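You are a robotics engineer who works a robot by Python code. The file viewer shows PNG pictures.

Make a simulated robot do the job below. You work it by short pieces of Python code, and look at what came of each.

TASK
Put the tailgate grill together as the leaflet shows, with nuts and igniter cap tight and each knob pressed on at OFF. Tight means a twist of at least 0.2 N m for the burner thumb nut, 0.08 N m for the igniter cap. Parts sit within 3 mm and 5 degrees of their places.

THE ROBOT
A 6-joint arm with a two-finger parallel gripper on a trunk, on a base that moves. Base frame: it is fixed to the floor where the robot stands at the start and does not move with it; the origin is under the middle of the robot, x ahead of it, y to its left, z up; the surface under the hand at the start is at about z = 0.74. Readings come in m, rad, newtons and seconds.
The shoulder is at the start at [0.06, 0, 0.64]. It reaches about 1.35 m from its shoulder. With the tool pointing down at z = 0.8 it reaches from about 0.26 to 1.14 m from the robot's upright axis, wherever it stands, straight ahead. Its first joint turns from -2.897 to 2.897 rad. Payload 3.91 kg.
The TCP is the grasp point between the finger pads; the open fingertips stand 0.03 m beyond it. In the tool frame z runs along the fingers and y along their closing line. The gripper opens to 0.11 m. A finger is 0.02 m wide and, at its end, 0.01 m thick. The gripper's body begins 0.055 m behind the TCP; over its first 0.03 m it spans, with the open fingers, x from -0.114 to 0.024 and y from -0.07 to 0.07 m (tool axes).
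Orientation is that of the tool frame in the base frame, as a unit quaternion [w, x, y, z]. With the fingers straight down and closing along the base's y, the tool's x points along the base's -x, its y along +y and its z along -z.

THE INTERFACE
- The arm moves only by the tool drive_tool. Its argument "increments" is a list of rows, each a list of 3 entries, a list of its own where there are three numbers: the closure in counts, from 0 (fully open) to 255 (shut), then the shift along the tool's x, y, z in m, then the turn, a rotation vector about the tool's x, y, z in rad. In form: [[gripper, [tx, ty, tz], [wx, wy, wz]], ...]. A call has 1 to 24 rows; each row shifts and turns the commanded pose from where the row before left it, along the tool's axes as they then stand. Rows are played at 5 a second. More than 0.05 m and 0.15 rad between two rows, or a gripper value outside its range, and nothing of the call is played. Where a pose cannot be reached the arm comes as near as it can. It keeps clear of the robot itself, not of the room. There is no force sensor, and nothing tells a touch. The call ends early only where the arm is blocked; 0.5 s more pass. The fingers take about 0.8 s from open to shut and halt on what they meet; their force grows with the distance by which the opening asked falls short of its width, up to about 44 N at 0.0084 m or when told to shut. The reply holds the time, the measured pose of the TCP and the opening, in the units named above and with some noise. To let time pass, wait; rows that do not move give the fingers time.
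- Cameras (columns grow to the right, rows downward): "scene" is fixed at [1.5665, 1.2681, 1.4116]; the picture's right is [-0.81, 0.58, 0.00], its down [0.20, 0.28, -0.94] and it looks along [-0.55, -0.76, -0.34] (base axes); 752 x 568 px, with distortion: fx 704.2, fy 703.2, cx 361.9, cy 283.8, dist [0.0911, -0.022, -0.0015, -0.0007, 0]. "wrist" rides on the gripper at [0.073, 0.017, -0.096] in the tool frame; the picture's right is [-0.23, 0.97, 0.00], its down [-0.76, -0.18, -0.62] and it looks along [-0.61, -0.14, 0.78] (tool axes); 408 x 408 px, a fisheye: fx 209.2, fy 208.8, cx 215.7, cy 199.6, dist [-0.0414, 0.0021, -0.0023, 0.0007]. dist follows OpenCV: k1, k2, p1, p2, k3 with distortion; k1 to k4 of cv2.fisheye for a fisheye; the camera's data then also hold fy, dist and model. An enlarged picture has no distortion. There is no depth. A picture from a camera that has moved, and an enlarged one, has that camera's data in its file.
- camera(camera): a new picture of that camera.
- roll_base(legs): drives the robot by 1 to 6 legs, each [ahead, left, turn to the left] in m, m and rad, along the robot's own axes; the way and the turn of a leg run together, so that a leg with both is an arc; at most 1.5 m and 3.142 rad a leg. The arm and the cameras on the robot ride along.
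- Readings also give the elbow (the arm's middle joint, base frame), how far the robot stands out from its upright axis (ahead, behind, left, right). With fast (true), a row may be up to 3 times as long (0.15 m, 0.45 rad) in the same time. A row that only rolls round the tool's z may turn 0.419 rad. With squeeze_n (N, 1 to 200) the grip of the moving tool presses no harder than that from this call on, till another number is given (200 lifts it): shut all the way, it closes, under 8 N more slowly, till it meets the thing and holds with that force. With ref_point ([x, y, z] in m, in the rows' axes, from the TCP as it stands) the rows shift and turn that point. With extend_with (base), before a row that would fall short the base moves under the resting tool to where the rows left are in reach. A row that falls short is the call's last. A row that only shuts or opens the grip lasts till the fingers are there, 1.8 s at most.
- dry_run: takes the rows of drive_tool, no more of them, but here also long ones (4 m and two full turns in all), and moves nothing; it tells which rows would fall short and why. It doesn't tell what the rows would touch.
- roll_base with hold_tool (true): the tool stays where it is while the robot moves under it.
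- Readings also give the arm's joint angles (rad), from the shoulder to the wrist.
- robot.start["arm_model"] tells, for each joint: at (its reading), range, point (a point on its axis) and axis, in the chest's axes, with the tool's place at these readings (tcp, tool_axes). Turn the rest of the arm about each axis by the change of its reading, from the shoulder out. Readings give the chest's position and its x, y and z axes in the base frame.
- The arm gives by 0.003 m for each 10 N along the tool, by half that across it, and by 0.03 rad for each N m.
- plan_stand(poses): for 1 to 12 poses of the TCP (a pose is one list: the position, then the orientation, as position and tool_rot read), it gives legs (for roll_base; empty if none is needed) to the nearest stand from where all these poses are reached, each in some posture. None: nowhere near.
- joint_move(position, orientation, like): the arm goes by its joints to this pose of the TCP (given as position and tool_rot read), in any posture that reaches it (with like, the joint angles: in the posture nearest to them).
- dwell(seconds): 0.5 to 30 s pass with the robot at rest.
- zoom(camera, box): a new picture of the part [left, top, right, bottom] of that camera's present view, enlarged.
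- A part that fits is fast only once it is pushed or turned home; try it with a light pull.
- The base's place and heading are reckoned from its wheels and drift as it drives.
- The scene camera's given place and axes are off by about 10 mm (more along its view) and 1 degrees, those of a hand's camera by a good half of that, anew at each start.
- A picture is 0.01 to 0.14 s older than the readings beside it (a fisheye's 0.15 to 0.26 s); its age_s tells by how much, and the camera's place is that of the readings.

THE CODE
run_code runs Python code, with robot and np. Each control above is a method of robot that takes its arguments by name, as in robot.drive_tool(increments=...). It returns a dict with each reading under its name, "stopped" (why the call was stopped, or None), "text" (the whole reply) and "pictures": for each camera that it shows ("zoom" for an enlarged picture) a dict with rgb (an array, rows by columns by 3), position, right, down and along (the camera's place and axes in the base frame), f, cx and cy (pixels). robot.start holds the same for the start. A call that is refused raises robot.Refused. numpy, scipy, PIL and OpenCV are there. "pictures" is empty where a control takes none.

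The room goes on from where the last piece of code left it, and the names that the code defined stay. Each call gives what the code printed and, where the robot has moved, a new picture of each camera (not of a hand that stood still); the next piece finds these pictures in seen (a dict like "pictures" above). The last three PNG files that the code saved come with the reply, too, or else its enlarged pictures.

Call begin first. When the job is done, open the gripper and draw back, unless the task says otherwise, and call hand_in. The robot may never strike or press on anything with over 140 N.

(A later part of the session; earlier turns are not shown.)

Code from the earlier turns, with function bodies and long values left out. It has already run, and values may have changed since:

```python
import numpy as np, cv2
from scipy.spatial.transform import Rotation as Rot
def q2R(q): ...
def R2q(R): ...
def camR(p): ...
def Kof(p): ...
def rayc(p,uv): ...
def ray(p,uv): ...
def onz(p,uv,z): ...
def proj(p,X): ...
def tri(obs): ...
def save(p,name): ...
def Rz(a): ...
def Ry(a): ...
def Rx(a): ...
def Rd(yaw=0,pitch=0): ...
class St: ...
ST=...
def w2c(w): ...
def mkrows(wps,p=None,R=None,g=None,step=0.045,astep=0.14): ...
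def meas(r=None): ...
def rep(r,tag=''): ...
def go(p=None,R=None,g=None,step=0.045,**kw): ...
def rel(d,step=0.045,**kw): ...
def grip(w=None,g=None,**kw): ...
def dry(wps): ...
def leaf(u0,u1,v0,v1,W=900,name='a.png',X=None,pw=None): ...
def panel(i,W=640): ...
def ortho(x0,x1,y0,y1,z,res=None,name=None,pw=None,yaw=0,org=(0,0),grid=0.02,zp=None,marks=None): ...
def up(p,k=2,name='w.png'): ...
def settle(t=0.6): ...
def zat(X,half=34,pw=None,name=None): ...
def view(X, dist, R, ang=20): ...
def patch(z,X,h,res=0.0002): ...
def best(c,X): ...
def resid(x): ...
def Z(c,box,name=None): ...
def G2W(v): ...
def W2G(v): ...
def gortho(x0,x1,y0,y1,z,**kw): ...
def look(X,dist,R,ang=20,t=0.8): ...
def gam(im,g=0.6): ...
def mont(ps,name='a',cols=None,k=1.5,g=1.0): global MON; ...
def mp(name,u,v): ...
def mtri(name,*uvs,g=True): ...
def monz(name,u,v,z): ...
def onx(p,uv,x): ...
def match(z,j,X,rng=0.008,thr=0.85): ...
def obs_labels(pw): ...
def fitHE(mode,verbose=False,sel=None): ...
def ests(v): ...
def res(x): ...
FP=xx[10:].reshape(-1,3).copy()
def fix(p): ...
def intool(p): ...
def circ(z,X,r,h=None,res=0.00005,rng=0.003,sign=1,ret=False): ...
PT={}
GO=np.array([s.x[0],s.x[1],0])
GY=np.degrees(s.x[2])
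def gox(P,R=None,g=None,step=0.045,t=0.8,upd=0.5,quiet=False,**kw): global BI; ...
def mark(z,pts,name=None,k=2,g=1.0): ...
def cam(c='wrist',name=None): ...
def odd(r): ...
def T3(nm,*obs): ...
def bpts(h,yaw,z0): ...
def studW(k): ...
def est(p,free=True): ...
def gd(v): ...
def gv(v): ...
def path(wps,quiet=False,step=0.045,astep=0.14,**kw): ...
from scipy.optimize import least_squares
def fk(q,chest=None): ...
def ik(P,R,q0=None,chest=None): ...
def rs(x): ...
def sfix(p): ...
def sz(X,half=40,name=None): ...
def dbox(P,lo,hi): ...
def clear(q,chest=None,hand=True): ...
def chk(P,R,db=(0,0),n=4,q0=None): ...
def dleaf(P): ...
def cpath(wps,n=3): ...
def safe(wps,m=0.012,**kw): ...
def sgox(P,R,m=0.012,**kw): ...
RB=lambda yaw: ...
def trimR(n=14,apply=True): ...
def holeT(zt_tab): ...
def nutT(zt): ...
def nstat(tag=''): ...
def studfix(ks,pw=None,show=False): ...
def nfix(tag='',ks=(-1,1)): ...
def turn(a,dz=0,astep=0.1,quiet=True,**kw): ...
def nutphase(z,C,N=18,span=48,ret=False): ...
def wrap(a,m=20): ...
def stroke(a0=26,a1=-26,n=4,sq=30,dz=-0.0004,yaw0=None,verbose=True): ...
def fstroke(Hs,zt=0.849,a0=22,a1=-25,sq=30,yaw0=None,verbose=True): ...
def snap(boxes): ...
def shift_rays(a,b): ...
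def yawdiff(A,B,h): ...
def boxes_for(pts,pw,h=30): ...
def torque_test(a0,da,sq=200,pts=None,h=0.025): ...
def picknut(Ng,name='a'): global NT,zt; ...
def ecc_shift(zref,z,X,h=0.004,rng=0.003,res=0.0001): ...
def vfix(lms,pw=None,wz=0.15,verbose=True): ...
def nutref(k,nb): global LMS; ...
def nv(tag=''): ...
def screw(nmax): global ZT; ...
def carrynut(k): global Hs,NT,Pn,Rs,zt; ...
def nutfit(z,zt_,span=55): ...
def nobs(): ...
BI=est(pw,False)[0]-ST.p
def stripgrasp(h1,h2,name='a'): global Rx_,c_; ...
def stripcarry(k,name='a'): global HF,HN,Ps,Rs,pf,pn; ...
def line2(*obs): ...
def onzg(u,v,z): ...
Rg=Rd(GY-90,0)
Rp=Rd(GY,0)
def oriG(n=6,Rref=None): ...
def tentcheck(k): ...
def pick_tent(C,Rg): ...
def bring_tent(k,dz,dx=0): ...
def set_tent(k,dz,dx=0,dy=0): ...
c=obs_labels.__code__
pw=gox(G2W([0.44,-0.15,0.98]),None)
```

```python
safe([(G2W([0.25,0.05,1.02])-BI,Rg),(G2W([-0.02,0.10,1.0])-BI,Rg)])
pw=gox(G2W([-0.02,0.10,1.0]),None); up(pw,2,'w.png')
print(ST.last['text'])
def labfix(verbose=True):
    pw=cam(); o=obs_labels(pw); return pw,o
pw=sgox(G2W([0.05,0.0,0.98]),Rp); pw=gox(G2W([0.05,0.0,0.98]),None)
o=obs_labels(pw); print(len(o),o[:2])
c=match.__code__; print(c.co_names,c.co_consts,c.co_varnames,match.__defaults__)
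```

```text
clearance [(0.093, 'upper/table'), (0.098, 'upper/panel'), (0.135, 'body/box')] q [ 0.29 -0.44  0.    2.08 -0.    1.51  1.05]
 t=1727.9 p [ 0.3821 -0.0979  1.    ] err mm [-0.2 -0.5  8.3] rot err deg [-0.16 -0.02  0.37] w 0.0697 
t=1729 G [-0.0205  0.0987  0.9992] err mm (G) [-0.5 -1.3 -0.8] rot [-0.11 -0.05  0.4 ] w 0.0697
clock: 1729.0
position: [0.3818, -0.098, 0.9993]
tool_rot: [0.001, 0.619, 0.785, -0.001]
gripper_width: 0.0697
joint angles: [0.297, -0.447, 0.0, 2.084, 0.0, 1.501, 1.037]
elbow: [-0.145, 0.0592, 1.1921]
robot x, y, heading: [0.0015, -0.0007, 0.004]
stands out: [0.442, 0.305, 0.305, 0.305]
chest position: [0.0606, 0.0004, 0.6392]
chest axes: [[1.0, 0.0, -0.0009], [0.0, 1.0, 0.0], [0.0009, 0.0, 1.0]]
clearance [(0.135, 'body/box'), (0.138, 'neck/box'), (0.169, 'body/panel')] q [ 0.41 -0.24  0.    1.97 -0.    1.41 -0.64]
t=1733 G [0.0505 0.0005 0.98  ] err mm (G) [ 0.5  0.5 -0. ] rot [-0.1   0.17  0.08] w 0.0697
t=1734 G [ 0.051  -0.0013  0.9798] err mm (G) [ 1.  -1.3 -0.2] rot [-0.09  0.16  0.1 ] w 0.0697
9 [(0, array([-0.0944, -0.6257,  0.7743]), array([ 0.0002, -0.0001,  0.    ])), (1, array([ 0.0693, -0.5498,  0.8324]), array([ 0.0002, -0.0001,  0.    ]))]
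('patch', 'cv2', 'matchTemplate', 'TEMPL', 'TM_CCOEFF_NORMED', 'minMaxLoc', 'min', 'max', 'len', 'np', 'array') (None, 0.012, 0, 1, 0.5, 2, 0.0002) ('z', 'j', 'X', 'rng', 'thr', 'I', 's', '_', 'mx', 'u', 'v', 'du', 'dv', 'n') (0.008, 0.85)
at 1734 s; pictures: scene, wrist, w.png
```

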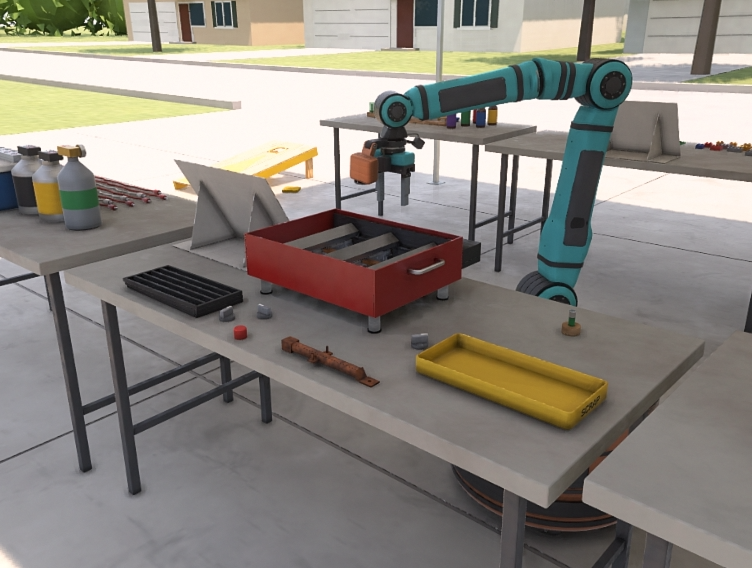

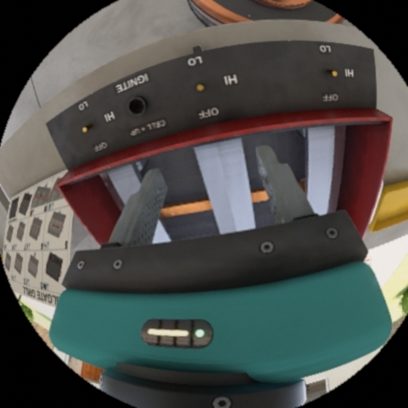

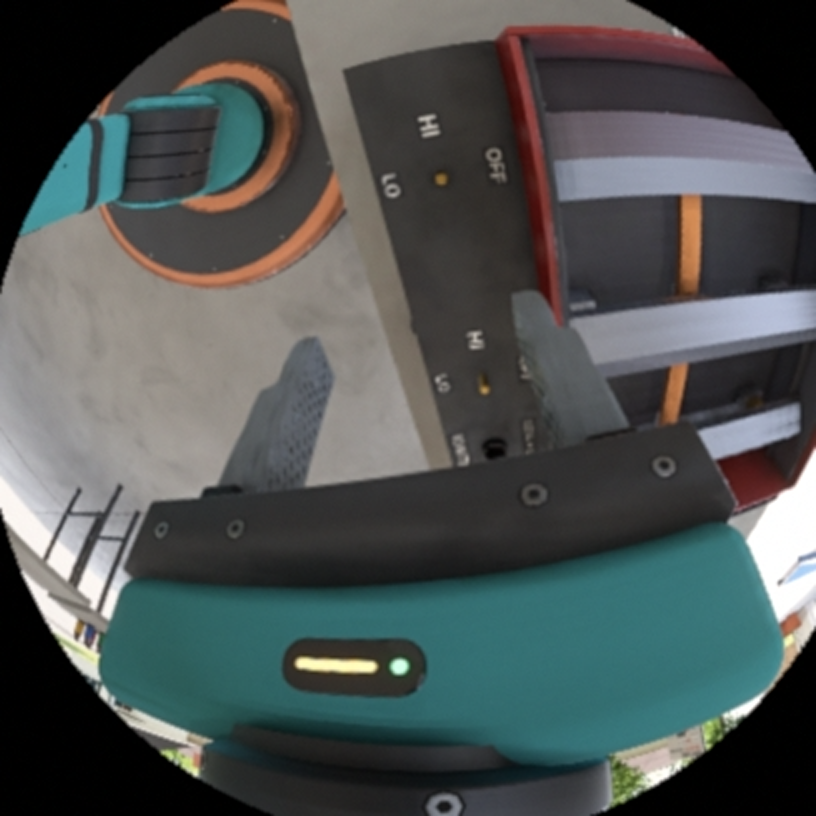

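```python
print('before',np.mean([gv(d) for j,r,d in o],0))
sgox(G2W([0.05,0.2,1.03]),Rp)
d=gd([0,-0.2,0]); p0,R0m=meas()
r=robot.roll_base(legs=[[float(d[0]),float(d[1]),0.0]]); print(r['text']); ST.last=r
r=settle(1.0); p1,R1m=meas(); print(p1-p0,d,np.degrees(Rot.from_matrix(R1m@R0m.T).as_rotvec())); print(r['text'])
```

```text
before [0.1789 0.0156 0.    ]
clearance [(0.142, 'body/box'), (0.145, 'neck/box'), (0.172, 'upper/table')] q [-0.04 -0.38  0.    1.99 -0.    1.54 -0.18]
t=1736 G [0.0482 0.1994 1.0302] err mm (G) [-1.8 -0.6  0.2] rot [-0.04 -0.08  0.09] w 0.0697
clock: 1738.4
position: [0.4686, -0.1849, 1.0314]
tool_rot: [0.001, -0.113, 0.994, -0.001]
gripper_width: 0.0697
joint angles: [-0.04, -0.394, 0.0, 1.991, -0.002, 1.539, -0.19]
elbow: [-0.0776, -0.2042, 1.2049]
robot x, y, heading: [0.0429, -0.1941, 0.0]
stands out: [0.553, 0.305, 0.305, 0.305]
chest position: [0.105, -0.1979, 0.639]
chest axes: [[1.0, -0.003, -0.0012], [0.003, 1.0, 0.0], [0.0012, 0.0, 1.0]]
[ 0.0434 -0.1999  0.0009] [ 0.0454 -0.1948  0.    ] [-0.1136 -0.0131 -0.2409]
clock: 1739.4
position: [0.4686, -0.1847, 1.0315]
tool_rot: [0.001, -0.113, 0.994, -0.001]
gripper_width: 0.0697
joint angles: [-0.04, -0.394, 0.0, 1.991, -0.002, 1.539, -0.19]
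elbow: [-0.0776, -0.2042, 1.2049]
robot x, y, heading: [0.043, -0.194, 0.0]
stands out: [0.553, 0.305, 0.305, 0.305]
chest position: [0.1051, -0.1978, 0.639]
chest axes: [[1.0, -0.0029, -0.0011], [0.0029, 1.0, 0.0], [0.0011, 0.0, 1.0]]
at 1739 s; pictures: scene, wrist
```

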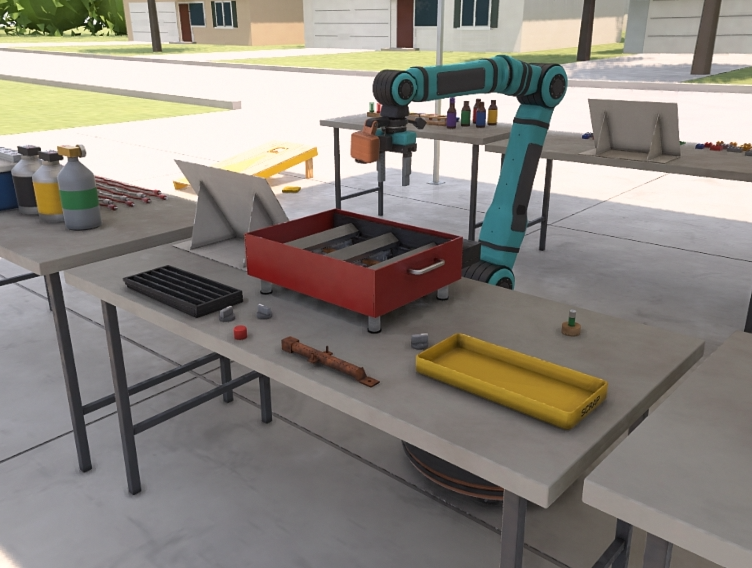

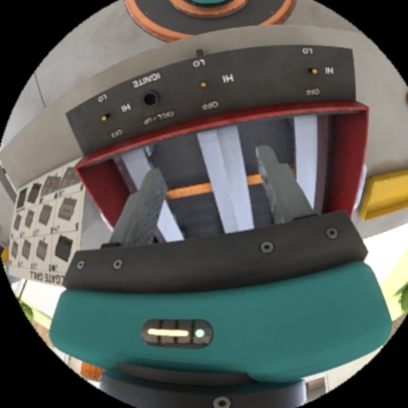

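```python
pw=cam(); q,R=est(pw,False); ST.p=q-BI; ST.R=R; HEAD=-0.003
OBS=[]
for P,Rr in [((0.05,0.0,0.98),Rp),((0.05,0.0,0.96),Rp),((0.06,-0.07,0.96),Rp),((0.06,0.07,0.96),Rp),((0.04,-0.11,0.97),Rp),((0.04,0.11,0.97),Rp),((0.07,0.0,0.99),Rp),((0.05,0.0,0.97),Rp)]:
    pw=sgox(G2W(P),Rr,upd=0.7); o=obs_labels(pw); print('   ',len(o),np.mean([gv(d) for j,r,d in o],0) if o else None)
    OBS+=[(FP[j].copy(),d) for j,r,d in o]
A=np.array([a for a,d in OBS]); Dd=np.array([d for a,d in OBS])
f=lambda x:((A-GO)@Rz(x[2]).T+GO+[x[0],x[1],0]-(A+Dd))[:,:2].ravel()*1e3
s=least_squares(f,np.zeros(3),loss='soft_l1',f_scale=0.5); print(s.x[:2]*1e3,np.degrees(s.x[2]),np.std(s.fun))
print(list(PT.keys()))
```

```text
clearance [(0.135, 'body/box'), (0.138, 'neck/box'), (0.169, 'body/panel')] q [-0.06 -0.38  0.    2.08 -0.    1.45 -0.18]
t=1741 G [0.0497 0.0011 0.9782] err mm (G) [-0.3  1.1 -1.8] rot [-0.11 -0.11 -0.1 ] w 0.0697
    9 [-2.1844 -3.15    0.    ]
clearance [(0.115, 'body/box'), (0.118, 'neck/box'), (0.149, 'body/panel')] q [-0.06 -0.38  0.    2.11 -0.    1.41 -0.18]
t=1743 G [0.0509 0.0008 0.9606] err mm (G) [0.9 0.8 0.6] rot [-0.13 -0.08 -0.11] w 0.0697
    9 [-1.5044 -2.6911  0.    ]
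clearance [(0.115, 'body/box'), (0.118, 'neck/box'), (0.149, 'body/panel')] q [ 0.11 -0.33  0.    2.08 -0.    1.4  -0.35]
t=1744 G [ 0.0595 -0.0702  0.9601] err mm (G) [-0.5 -0.2  0.1] rot [-0.12 -0.11 -0.14] w 0.0697
    8 [-2.305  -2.9025  0.    ]
clearance [(0.115, 'body/box'), (0.118, 'neck/box'), (0.149, 'body/panel')] q [-0.25 -0.37  0.    2.11  0.    1.41  0.01]
t=1747 G [0.0607 0.0704 0.9595] err mm (G) [ 0.7  0.4 -0.5] rot [-0.03 -0.05 -0.12] w 0.0697
    10 [-0.345 -2.388  0.   ]
clearance [(0.116, 'body/box'), (0.119, 'neck/box'), (0.15, 'body/panel')] q [ 0.23 -0.34  0.    2.07 -0.    1.42 -0.46]
t=1749 G [ 0.0395 -0.1119  0.9696] err mm (G) [-0.5 -1.9 -0.4] rot [-0.07 -0.22 -0.12] w 0.0697
    8 [-1.9363 -3.9813  0.    ]
clearance [(0.125, 'body/box'), (0.128, 'neck/box'), (0.159, 'body/panel')] q [-0.36 -0.4   0.    2.11  0.    1.44  0.13]
t=1751 G [0.0414 0.1097 0.9708] err mm (G) [ 1.4 -0.3  0.8] rot [-0.14 -0.09 -0.11] w 0.0697
    10 [-1.637 -3.218  0.   ]
clearance [(0.13, 'body/box'), (0.133, 'neck/box'), (0.164, 'body/panel')] q [-0.06 -0.35  0.    2.04 -0.    1.45 -0.17]
t=1753 G [ 0.0713 -0.      0.9899] err mm (G) [ 1.3 -0.  -0.1] rot [-0.15 -0.11 -0.14] w 0.0697
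    9 [-1.1467 -3.8544  0.    ]
clearance [(0.125, 'body/box'), (0.128, 'neck/box'), (0.159, 'body/panel')] q [-0.06 -0.38  0.    2.1  -0.    1.43 -0.18]
t=1755 G [0.049  0.0005 0.9695] err mm (G) [-1.   0.5 -0.5] rot [-0.16 -0.07 -0.1 ] w 0.0697
    9 [-1.8133 -3.1378  0.    ]
[-0.6994 -3.3931] -0.3455359118604358 0.5241148585021516
[('stem', -1), ('stem', 0), ('stem', 1), ('stud', -1), ('stud', 0), ('stud', 1)]
at 1755 s; pictures: scene, wrist, 4170_zoom.png, 4171_zoom.png, 4172_zoom.png
```

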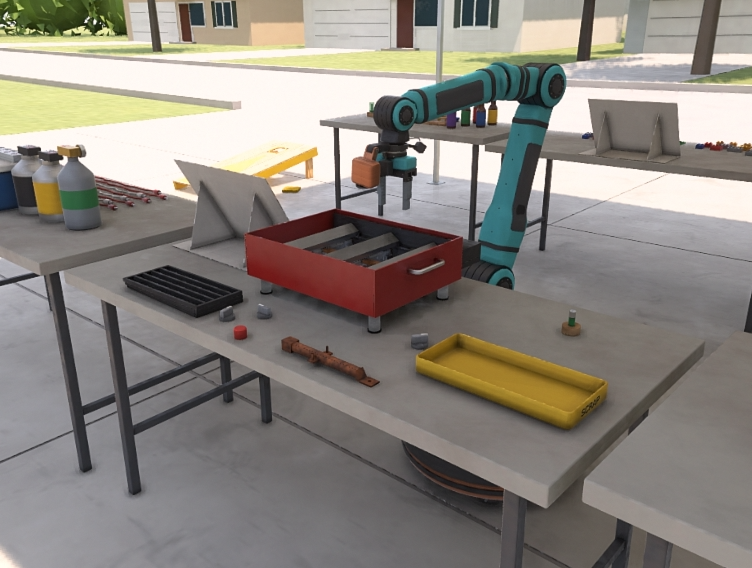

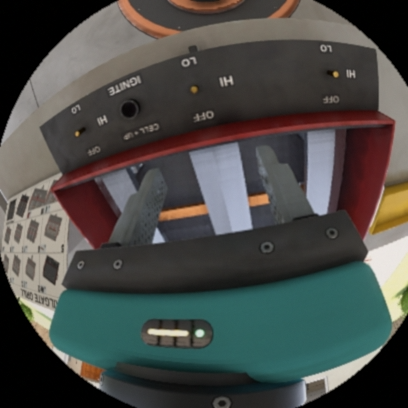

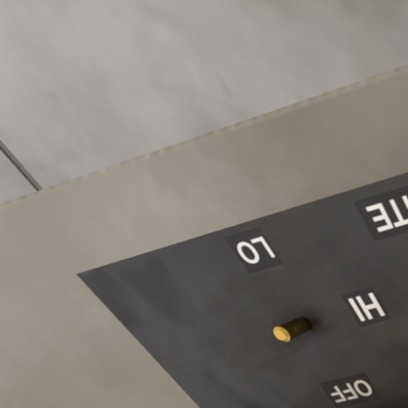

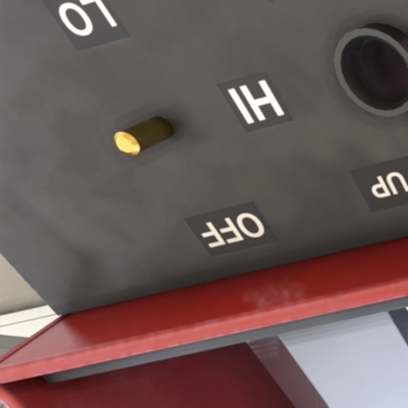

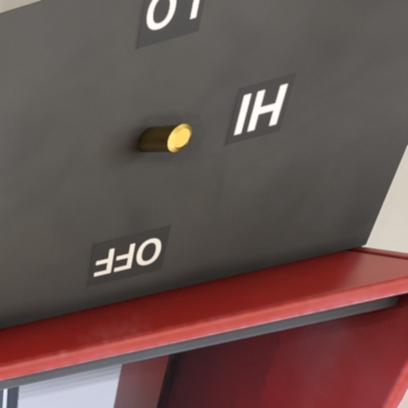

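```python
def reframe(x):
    global GO,GY,FP,PT,Rp,Rg
    T=lambda A:(np.array(A)-GO)@Rz(x[2]).T+GO+[x[0],x[1],0]
    FP=T(FP); PT={k:T(v) for k,v in PT.items()}; GO=GO+[x[0],x[1],0]; GY=GY+np.degrees(x[2]); Rp=Rd(GY,0); Rg=Rd(GY-90,0)
GO=np.array(GO,float); reframe(s.x); print(GO,GY)
trimR(8)
ims=[]
for k in (1,-1):
    y=0.14*k
    pw=sgox(G2W([0.40,y,0.96]),Rp); pw=gox(G2W([0.40,y,0.96]),None)
    ims.append(gortho(0.335,0.385,y-0.085,y+0.085,0.888,pw=pw,res=0.00016,grid=0.01))
    ims.append(gortho(0.335,0.385,y-0.085,y+0.085,0.855,pw=pw,res=0.00016,grid=0.01))
save(gam(np.vstack([i[:310,:1060] for i in ims]),0.7),'o.png')
```

```text
[ 0.4228 -0.1935  0.    ] 12.77227887765073
rot offset [-0.0867 -0.1273 -0.1171] sd [0.0424 0.0453 0.016 ]
clearance [(0.115, 'body/box'), (0.119, 'neck/box'), (0.119, 'upper/table')] q [-0.33  0.21  0.    1.53  0.    1.4   0.1 ]
t=1759 G [0.3994 0.141  0.9612] err mm (G) [-0.6  1.   1.2] rot [-0.2  -0.09  0.2 ] w 0.0697
t=1760 G [0.3988 0.1403 0.9595] err mm (G) [-1.2  0.3 -0.5] rot [-0.22 -0.08  0.25] w 0.0697
clearance [(0.112, 'upper/table'), (0.115, 'body/box'), (0.12, 'neck/box')] q [ 0.06  0.25  0.    1.48 -0.    1.42 -0.28]
t=1764 G [ 0.4007 -0.1399  0.9596] err mm (G) [ 0.7  0.1 -0.4] rot [-0.13 -0.12  0.18] w 0.0697
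t=1765 G [ 0.401  -0.1391  0.9595] err mm (G) [ 1.   0.9 -0.5] rot [-0.12 -0.08  0.23] w 0.0697
at 1765 s; pictures: scene, wrist, o.png
```

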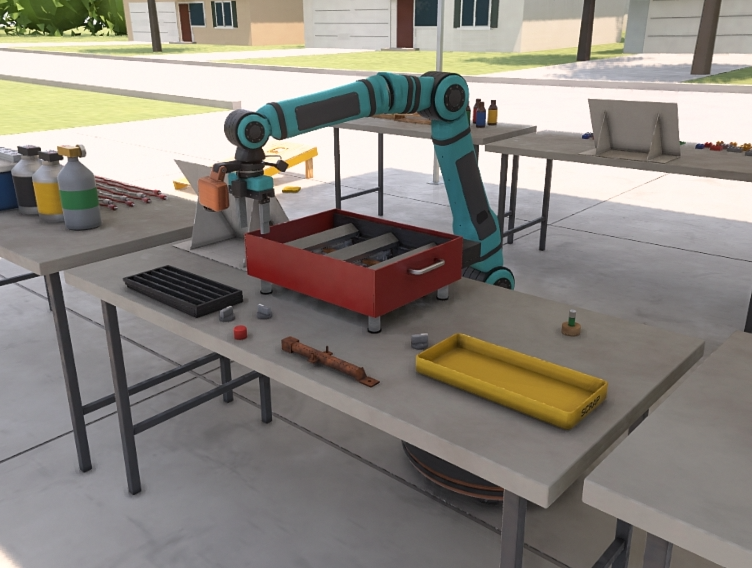

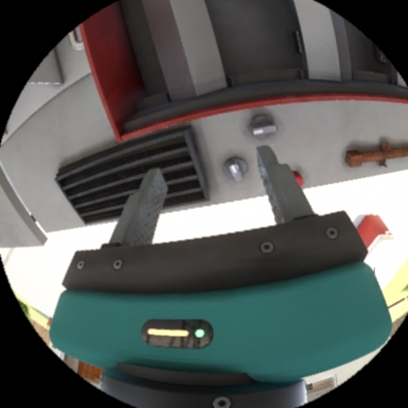

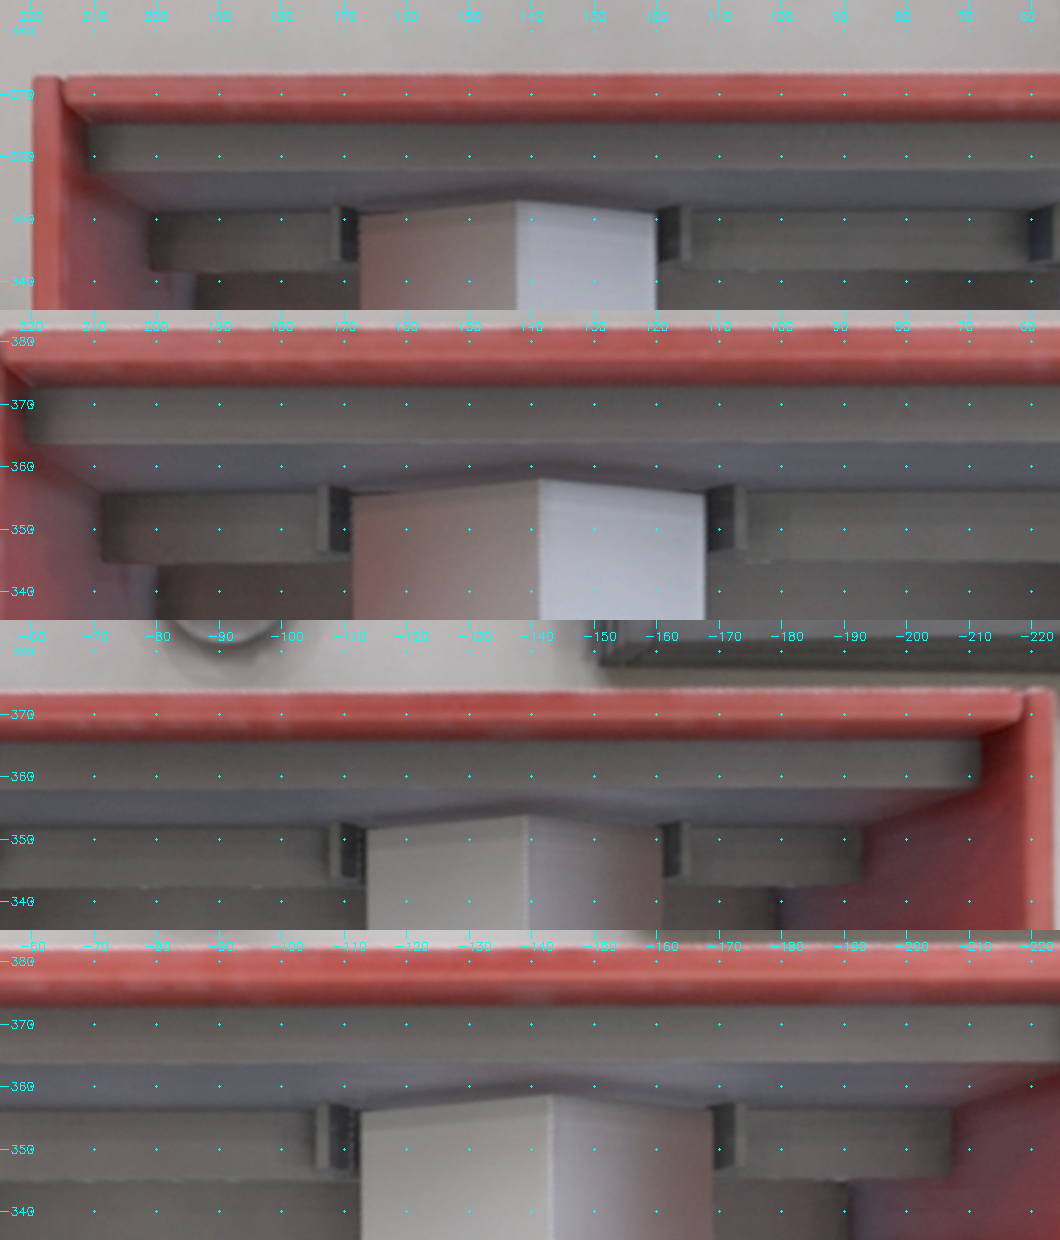

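```python
safe([(G2W([0.47,-0.20,0.98])-BI,Rg)])
VA=[];
for P in [(0.50,-0.24,0.90),(0.50,-0.34,0.90),(0.50,-0.44,0.92)]:
    pw=sgox(G2W(P),Rg); pw=gox(G2W(P),None,quiet=True)
    VA.append((pw,zat(G2W([0.49,-0.18,0.77]),100,pw),zat(G2W([0.49,-0.49,0.77]),100,pw)))
mont([VA[0][1],VA[1][1],VA[1][2],VA[2][2]],'b',2,1.7,0.6)
```

```text
clearance [(0.086, 'upper/panel'), (0.086, 'upper/table'), (0.117, 'body/box')] q [ 0.1   0.4   0.    1.22 -0.    1.52  1.24]
 t=1767.7 p [ 0.9253 -0.2849  0.9807] err mm [-0.1  0.2  7.3] rot err deg [0.07 0.09 0.05] w 0.0697 
clearance [(0.062, 'upper/panel'), (0.071, 'upper/table'), (0.088, 'body/box')] q [ 0.14  0.49  0.    1.24 -0.    1.42  1.21]
t=1770 G [ 0.4993 -0.2402  0.8991] err mm (G) [-0.7 -0.2 -0.9] rot [0.17 0.03 0.03] w 0.0697
clearance [(0.043, 'upper/panel'), (0.061, 'upper/table'), (0.086, 'upper/box')] q [ 0.24  0.57  0.    1.11 -0.    1.47  1.11]
t=1773 G [ 0.5006 -0.3409  0.9006] err mm (G) [ 0.6 -0.9  0.6] rot [ 0.28  0.07 -0.05] w 0.0697
clearance [(0.014, 'upper/panel'), (0.043, 'upper/table'), (0.051, 'upper/box')] q [ 0.33  0.68  0.    0.88 -0.    1.58  1.01]
t=1776 G [ 0.502  -0.4413  0.9206] err mm (G) [ 2.  -1.3  0.6] rot [ 0.24  0.02 -0.02] w 0.0697
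at 1778 s; pictures: scene, wrist, b.png
```

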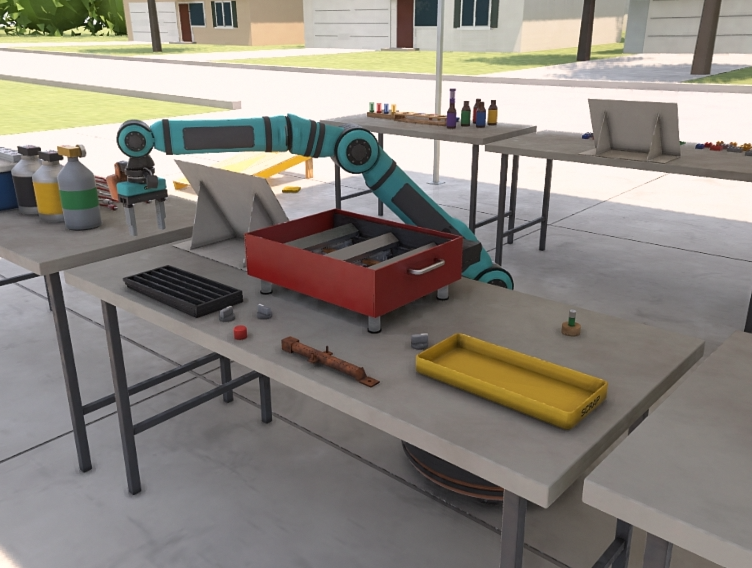

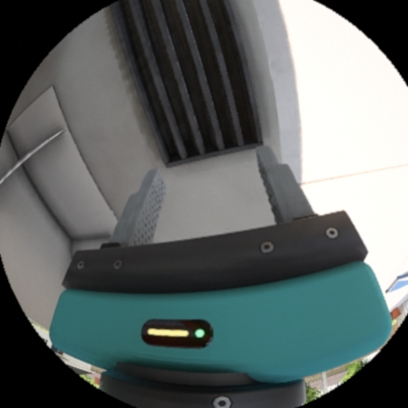

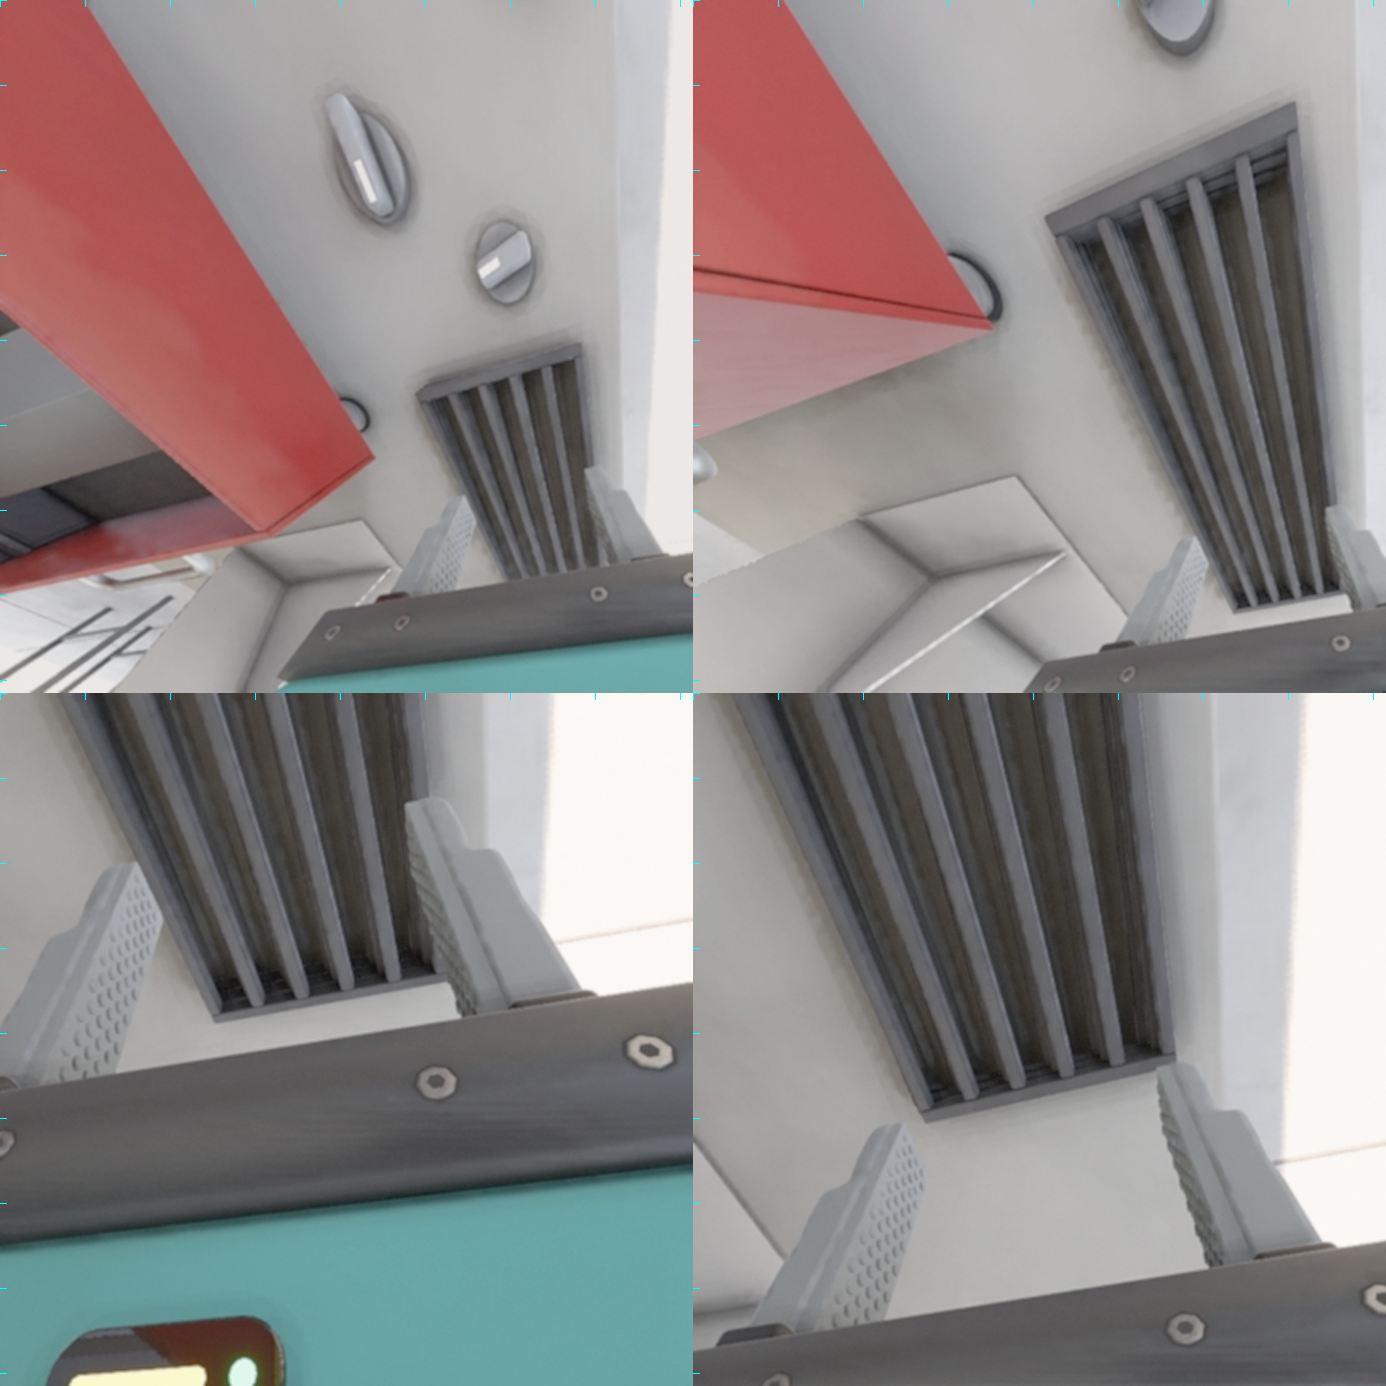

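```python
pw=sgox(G2W((0.50,-0.34,0.92)),Rg)
mtri('b',(417,393),(1046,216)); mtri('b',(581,345),(1295,103)); mtri('b',(215,1021),(926,1121))
monz('b',1175,1060,0.770)
pw=sgox(G2W((0.50,-0.27,0.88)),Rg); pw=gox(G2W((0.50,-0.27,0.88)),None)
a=gortho(0.41,0.58,-0.225,-0.165,0.770,pw=pw,res=0.0002,grid=0.01)
Rl=Rd(GY-90,20)
pw=sgox(G2W((0.50,-0.43,0.86)),Rl,m=0.025); pw=gox(G2W((0.50,-0.43,0.86)),None)
b=gortho(0.41,0.58,-0.51,-0.45,0.770,pw=pw,res=0.0002,grid=0.01)
save(gam(np.hstack([a[:845],b[:845]]),0.6),'o.png')
```

```text
clearance [(0.023, 'upper/panel'), (0.048, 'upper/table'), (0.062, 'upper/box')] q [ 0.24  0.57  0.    1.07 -0.    1.5   1.11]
t=1780 G [ 0.4994 -0.3389  0.9207] err mm (G) [-0.6  1.1  0.7] rot [ 0.24  0.03 -0.01] w 0.0697
W [ 0.8729 -0.277   0.7734] G [ 0.4205 -0.1809  0.7734] [0.9, 0.9]
W [ 1.001  -0.2463  0.7755] G [ 0.5522 -0.1793  0.7755] [0.3, 0.3]
W [ 0.943  -0.5801  0.7651] G [ 0.4219 -0.492   0.7651] [0.3, 0.3]
W [ 1.0746 -0.5429  0.77  ] G [ 0.5585 -0.4849  0.77  ]
clearance [(0.048, 'upper/panel'), (0.064, 'upper/table'), (0.083, 'body/box')] q [ 0.17  0.51  0.    1.23 -0.    1.4   1.18]
t=1782 G [ 0.5003 -0.2692  0.8806] err mm (G) [0.3 0.8 0.6] rot [0.14 0.05 0.01] w 0.0697
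t=1783 G [ 0.5    -0.2696  0.88  ] err mm (G) [0.  0.4 0. ] rot [0.16 0.04 0.  ] w 0.0697
clearance [(0.037, 'upper/panel'), (0.057, 'upper/table'), (0.072, 'fore/leaf')] q [ 0.26  0.59  0.    1.16 -0.33  1.24  1.17]
t=1785 G [ 0.5001 -0.4293  0.8613] err mm (G) [0.1 0.7 1.3] rot [ 0.1   0.15 -0.12] w 0.0697
t=1787 G [ 0.5006 -0.431   0.8591] err mm (G) [ 0.6 -1.  -0.9] rot [ 0.1   0.17 -0.08] w 0.0697
at 1787 s; pictures: scene, wrist, o.png
```

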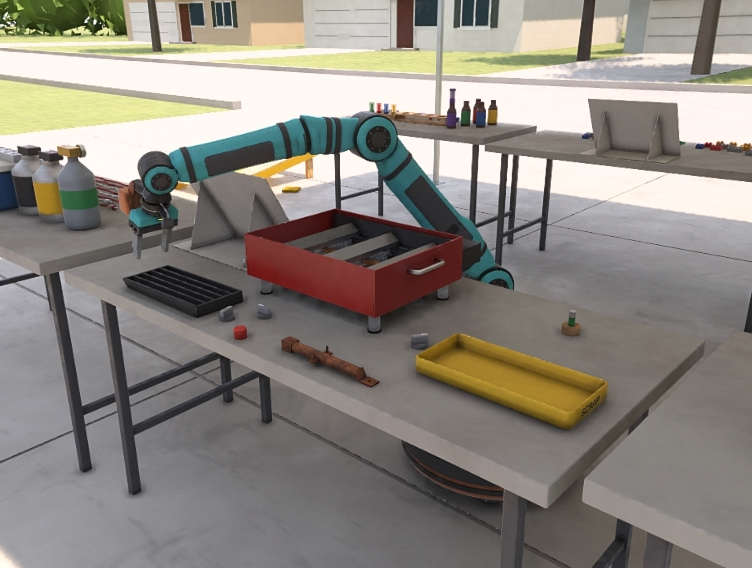

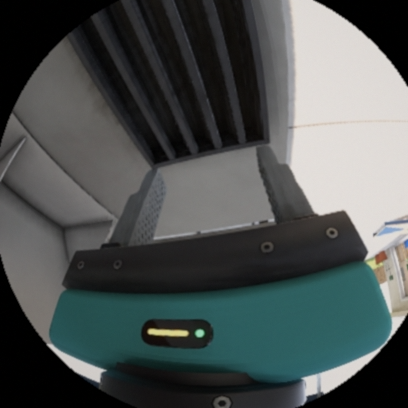

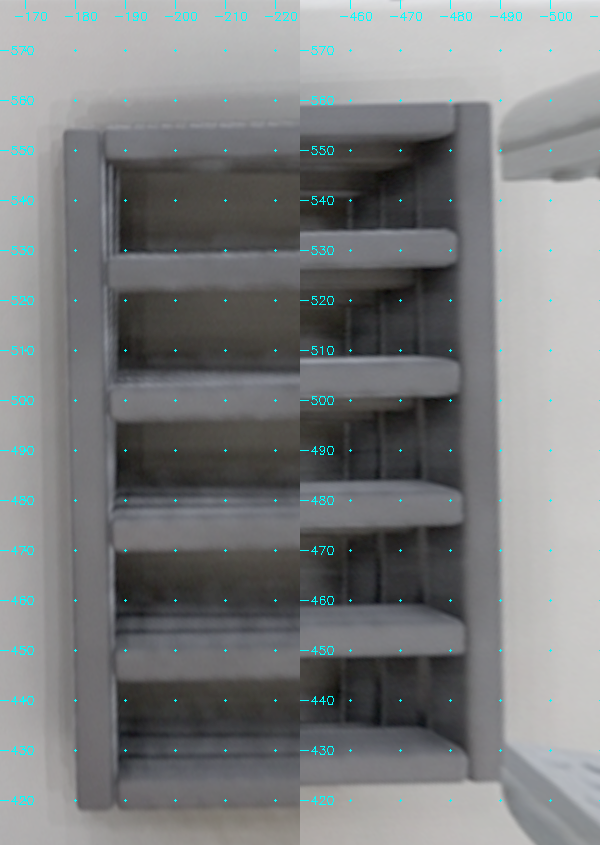

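```python
pw=sgox(G2W((0.49,-0.34,0.90)),Rg)
z=sz(G2W([0.554,-0.178,0.757]),16,None)
save(gam(z['rgb'],0.6),'s.png'); ZS=z
X=G2W([0.554,-0.178,0.74]); print(z['rgb'].shape,z['f'],[proj(z,X+[0,0,h]) for h in (0,0.01,0.02,0.03,0.036)])
```

```text
clearance [(0.04, 'upper/panel'), (0.059, 'upper/table'), (0.08, 'fore/leaf')] q [ 0.24  0.55  0.    1.14 -0.    1.46  1.1 ]
t=1789 G [ 0.4896 -0.3404  0.9005] err mm (G) [-0.4 -0.4  0.5] rot [0.23 0.06 0.44] w 0.0697
(567, 752, 3) 11028.4 [array([388.2508, 384.5824]), array([382.2761, 324.471 ]), array([376.2764, 264.1085]), array([370.2516, 203.4932]), array([366.6246, 167.002 ])]
at 1789 s; pictures: scene, wrist, s.png
```

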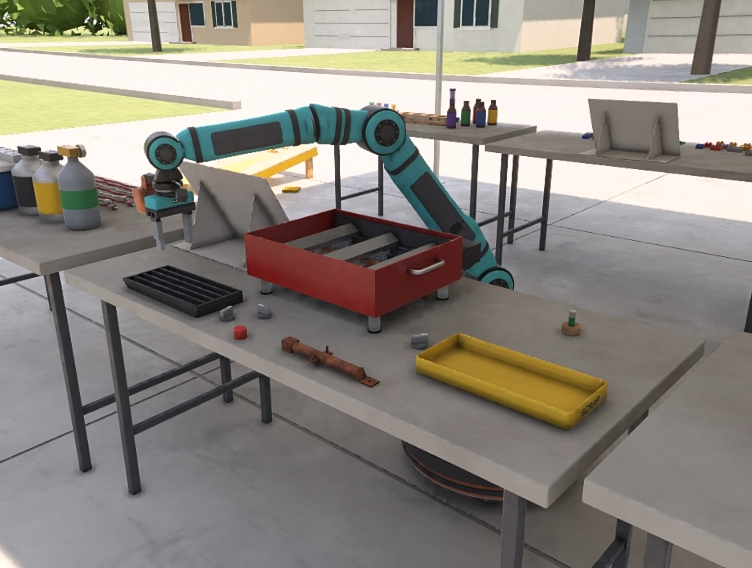

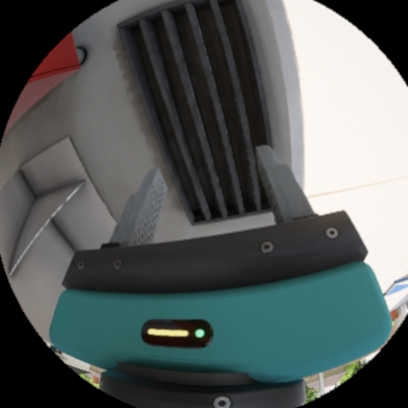

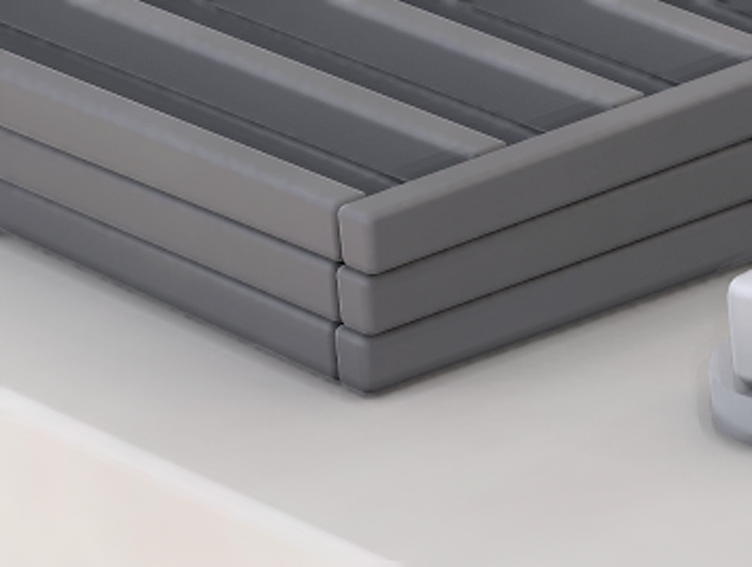

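```python
Rq=Rd(GY-90+1.04,0); C=np.array([0.4890,-0.3342])
T=G2W([C[0],C[1],0.792])
pw=sgox(T+[0,0,0.06],Rq,g=w2c(0.0415),m=0.025); pw=gox(T+[0,0,0.03],None,step=0.02); trimR(2)
pw=gox(T+[0,0,0.014],Rq,step=0.01); pw=gox(T+[0,0,0.013],None)
up(pw,2,'w.png')
a=gortho(0.41,0.57,-0.37,-0.23,0.770,pw=pw,res=0.0002,grid=0.01); save(gam(a,0.6),'o.png')
z=sz(G2W([C[0],C[1],0.785]),22,None); save(gam(z['rgb'],0.6),'s.png')
```

```text
clearance [(0.049, 'upper/panel'), (0.065, 'upper/table'), (0.084, 'fore/leaf')] q [ 0.24  0.55  0.    1.23 -0.    1.37  1.09]
t=1790 G [ 0.4883 -0.3345  0.8515] err mm (G) [-0.7 -0.3 -0.5] rot [ 0.4   0.22 -0.04] w 0.0416
t=1792 G [ 0.4891 -0.3339  0.8215] err mm (G) [ 0.1  0.3 -0.5] rot [0.44 0.2  0.02] w 0.0416
rot offset [ 0.3624  0.2995 -0.0081] sd [0.0204 0.0079 0.028 ]
t=1794 G [ 0.488  -0.3337  0.8064] err mm (G) [-1.   0.5  0.4] rot [ 0.13 -0.15 -0.01] w 0.0416
t=1795 G [ 0.4879 -0.3348  0.8042] err mm (G) [-1.1 -0.6 -0.8] rot [ 0.1  -0.15 -0.06] w 0.0416
at 1795 s; pictures: scene, wrist, w.png, o.png, s.png
```

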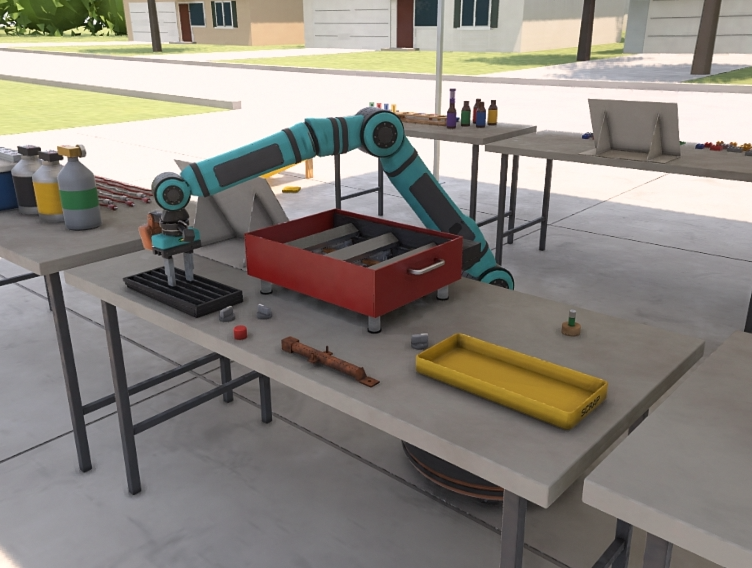

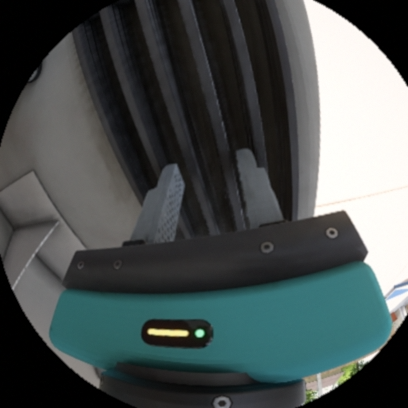

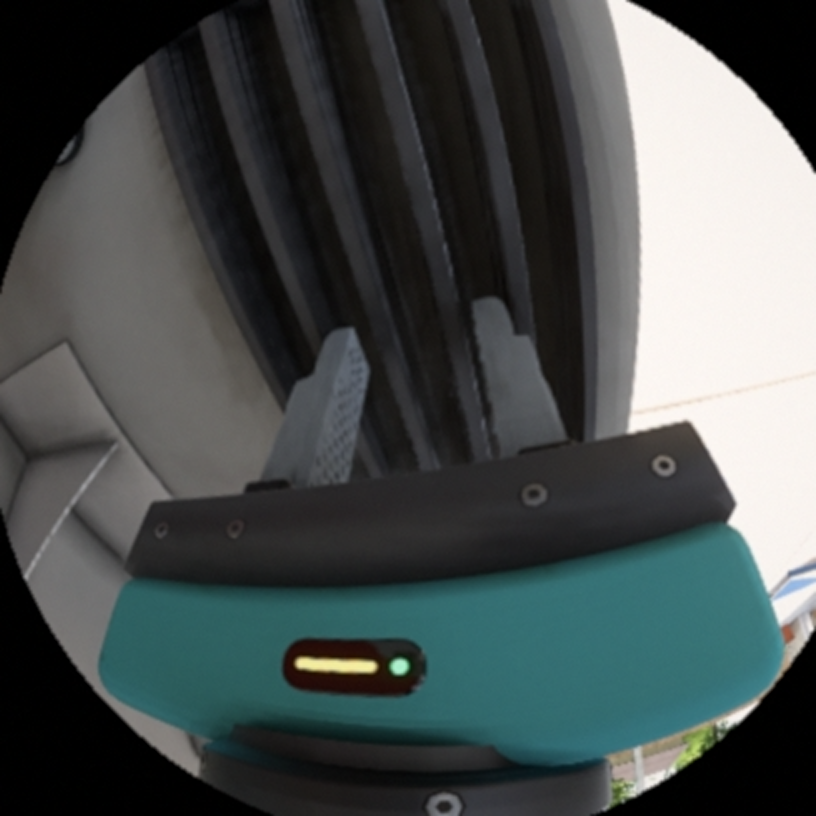

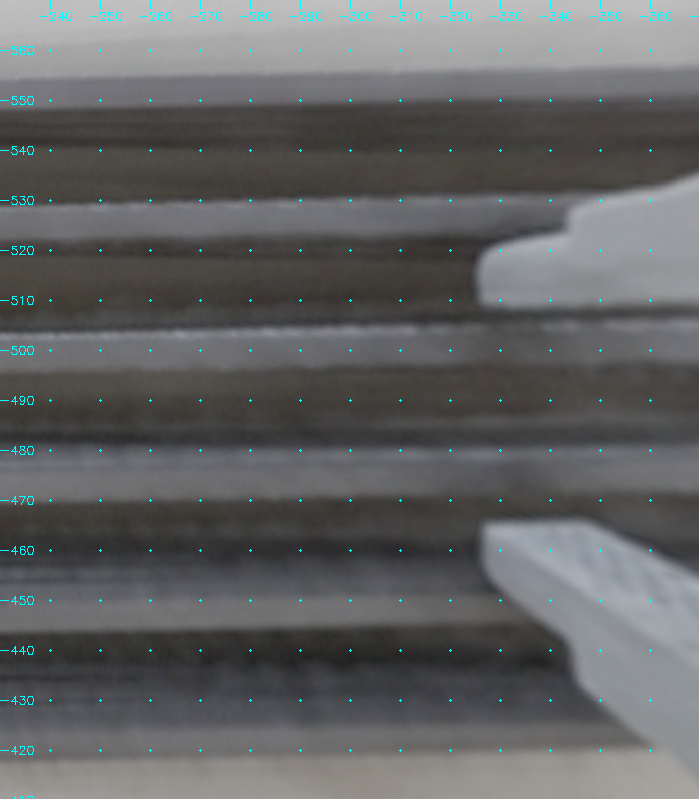

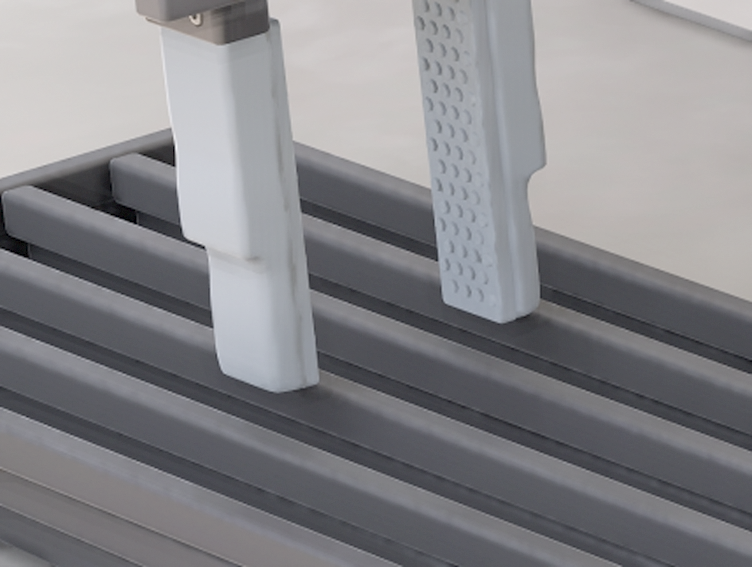

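```python
T=G2W([0.4882,C[1],0.792])
pw=gox(T+[0,0,0.003],None,step=0.005,upd=0.4); pw=gox(T,None,step=0.005,upd=0)
r=grip(g=255,squeeze_n=44); settle(0.6); pw1=cam(); print('grasp at',ST.last['gripper_width'],W2G(pw1['tcp']),W2G(est(pw1,False)[0]))
pw=gox(T+[0,0,0.018],None,step=0.004,upd=0)
mont([pw1,pw],'a',2,1.6,0.7)
z=sz(G2W([C[0],C[1],0.775]),50,None); save(gam(z['rgb'],0.6),'s.png')
```

```text
t=1797 G [ 0.4886 -0.3335  0.7944] err mm (G) [ 0.4  0.7 -0.6] rot [ 0.1  -0.1  -0.03] w 0.0416
t=1798 G [ 0.4887 -0.3347  0.7915] err mm (G) [ 0.5 -0.5 -0.5] rot [ 0.14 -0.14 -0.04] w 0.0416
 t=1799.0 p [ 0.9733 -0.4114  0.7915] err mm [-0.3  0.2  6.4] rot err deg [-0.14 -0.18 -0.17] w 0.0331 
grasp at 0.0331 [ 0.4884 -0.3348  0.7917] [ 0.4885 -0.335   0.7915]
t=1802 G [ 0.4889 -0.3339  0.809 ] err mm (G) [ 0.7  0.3 -1. ] rot [-0.35 -0.4  -0.02] w 0.0328
at 1802 s; pictures: scene, wrist, a.png, s.png
```

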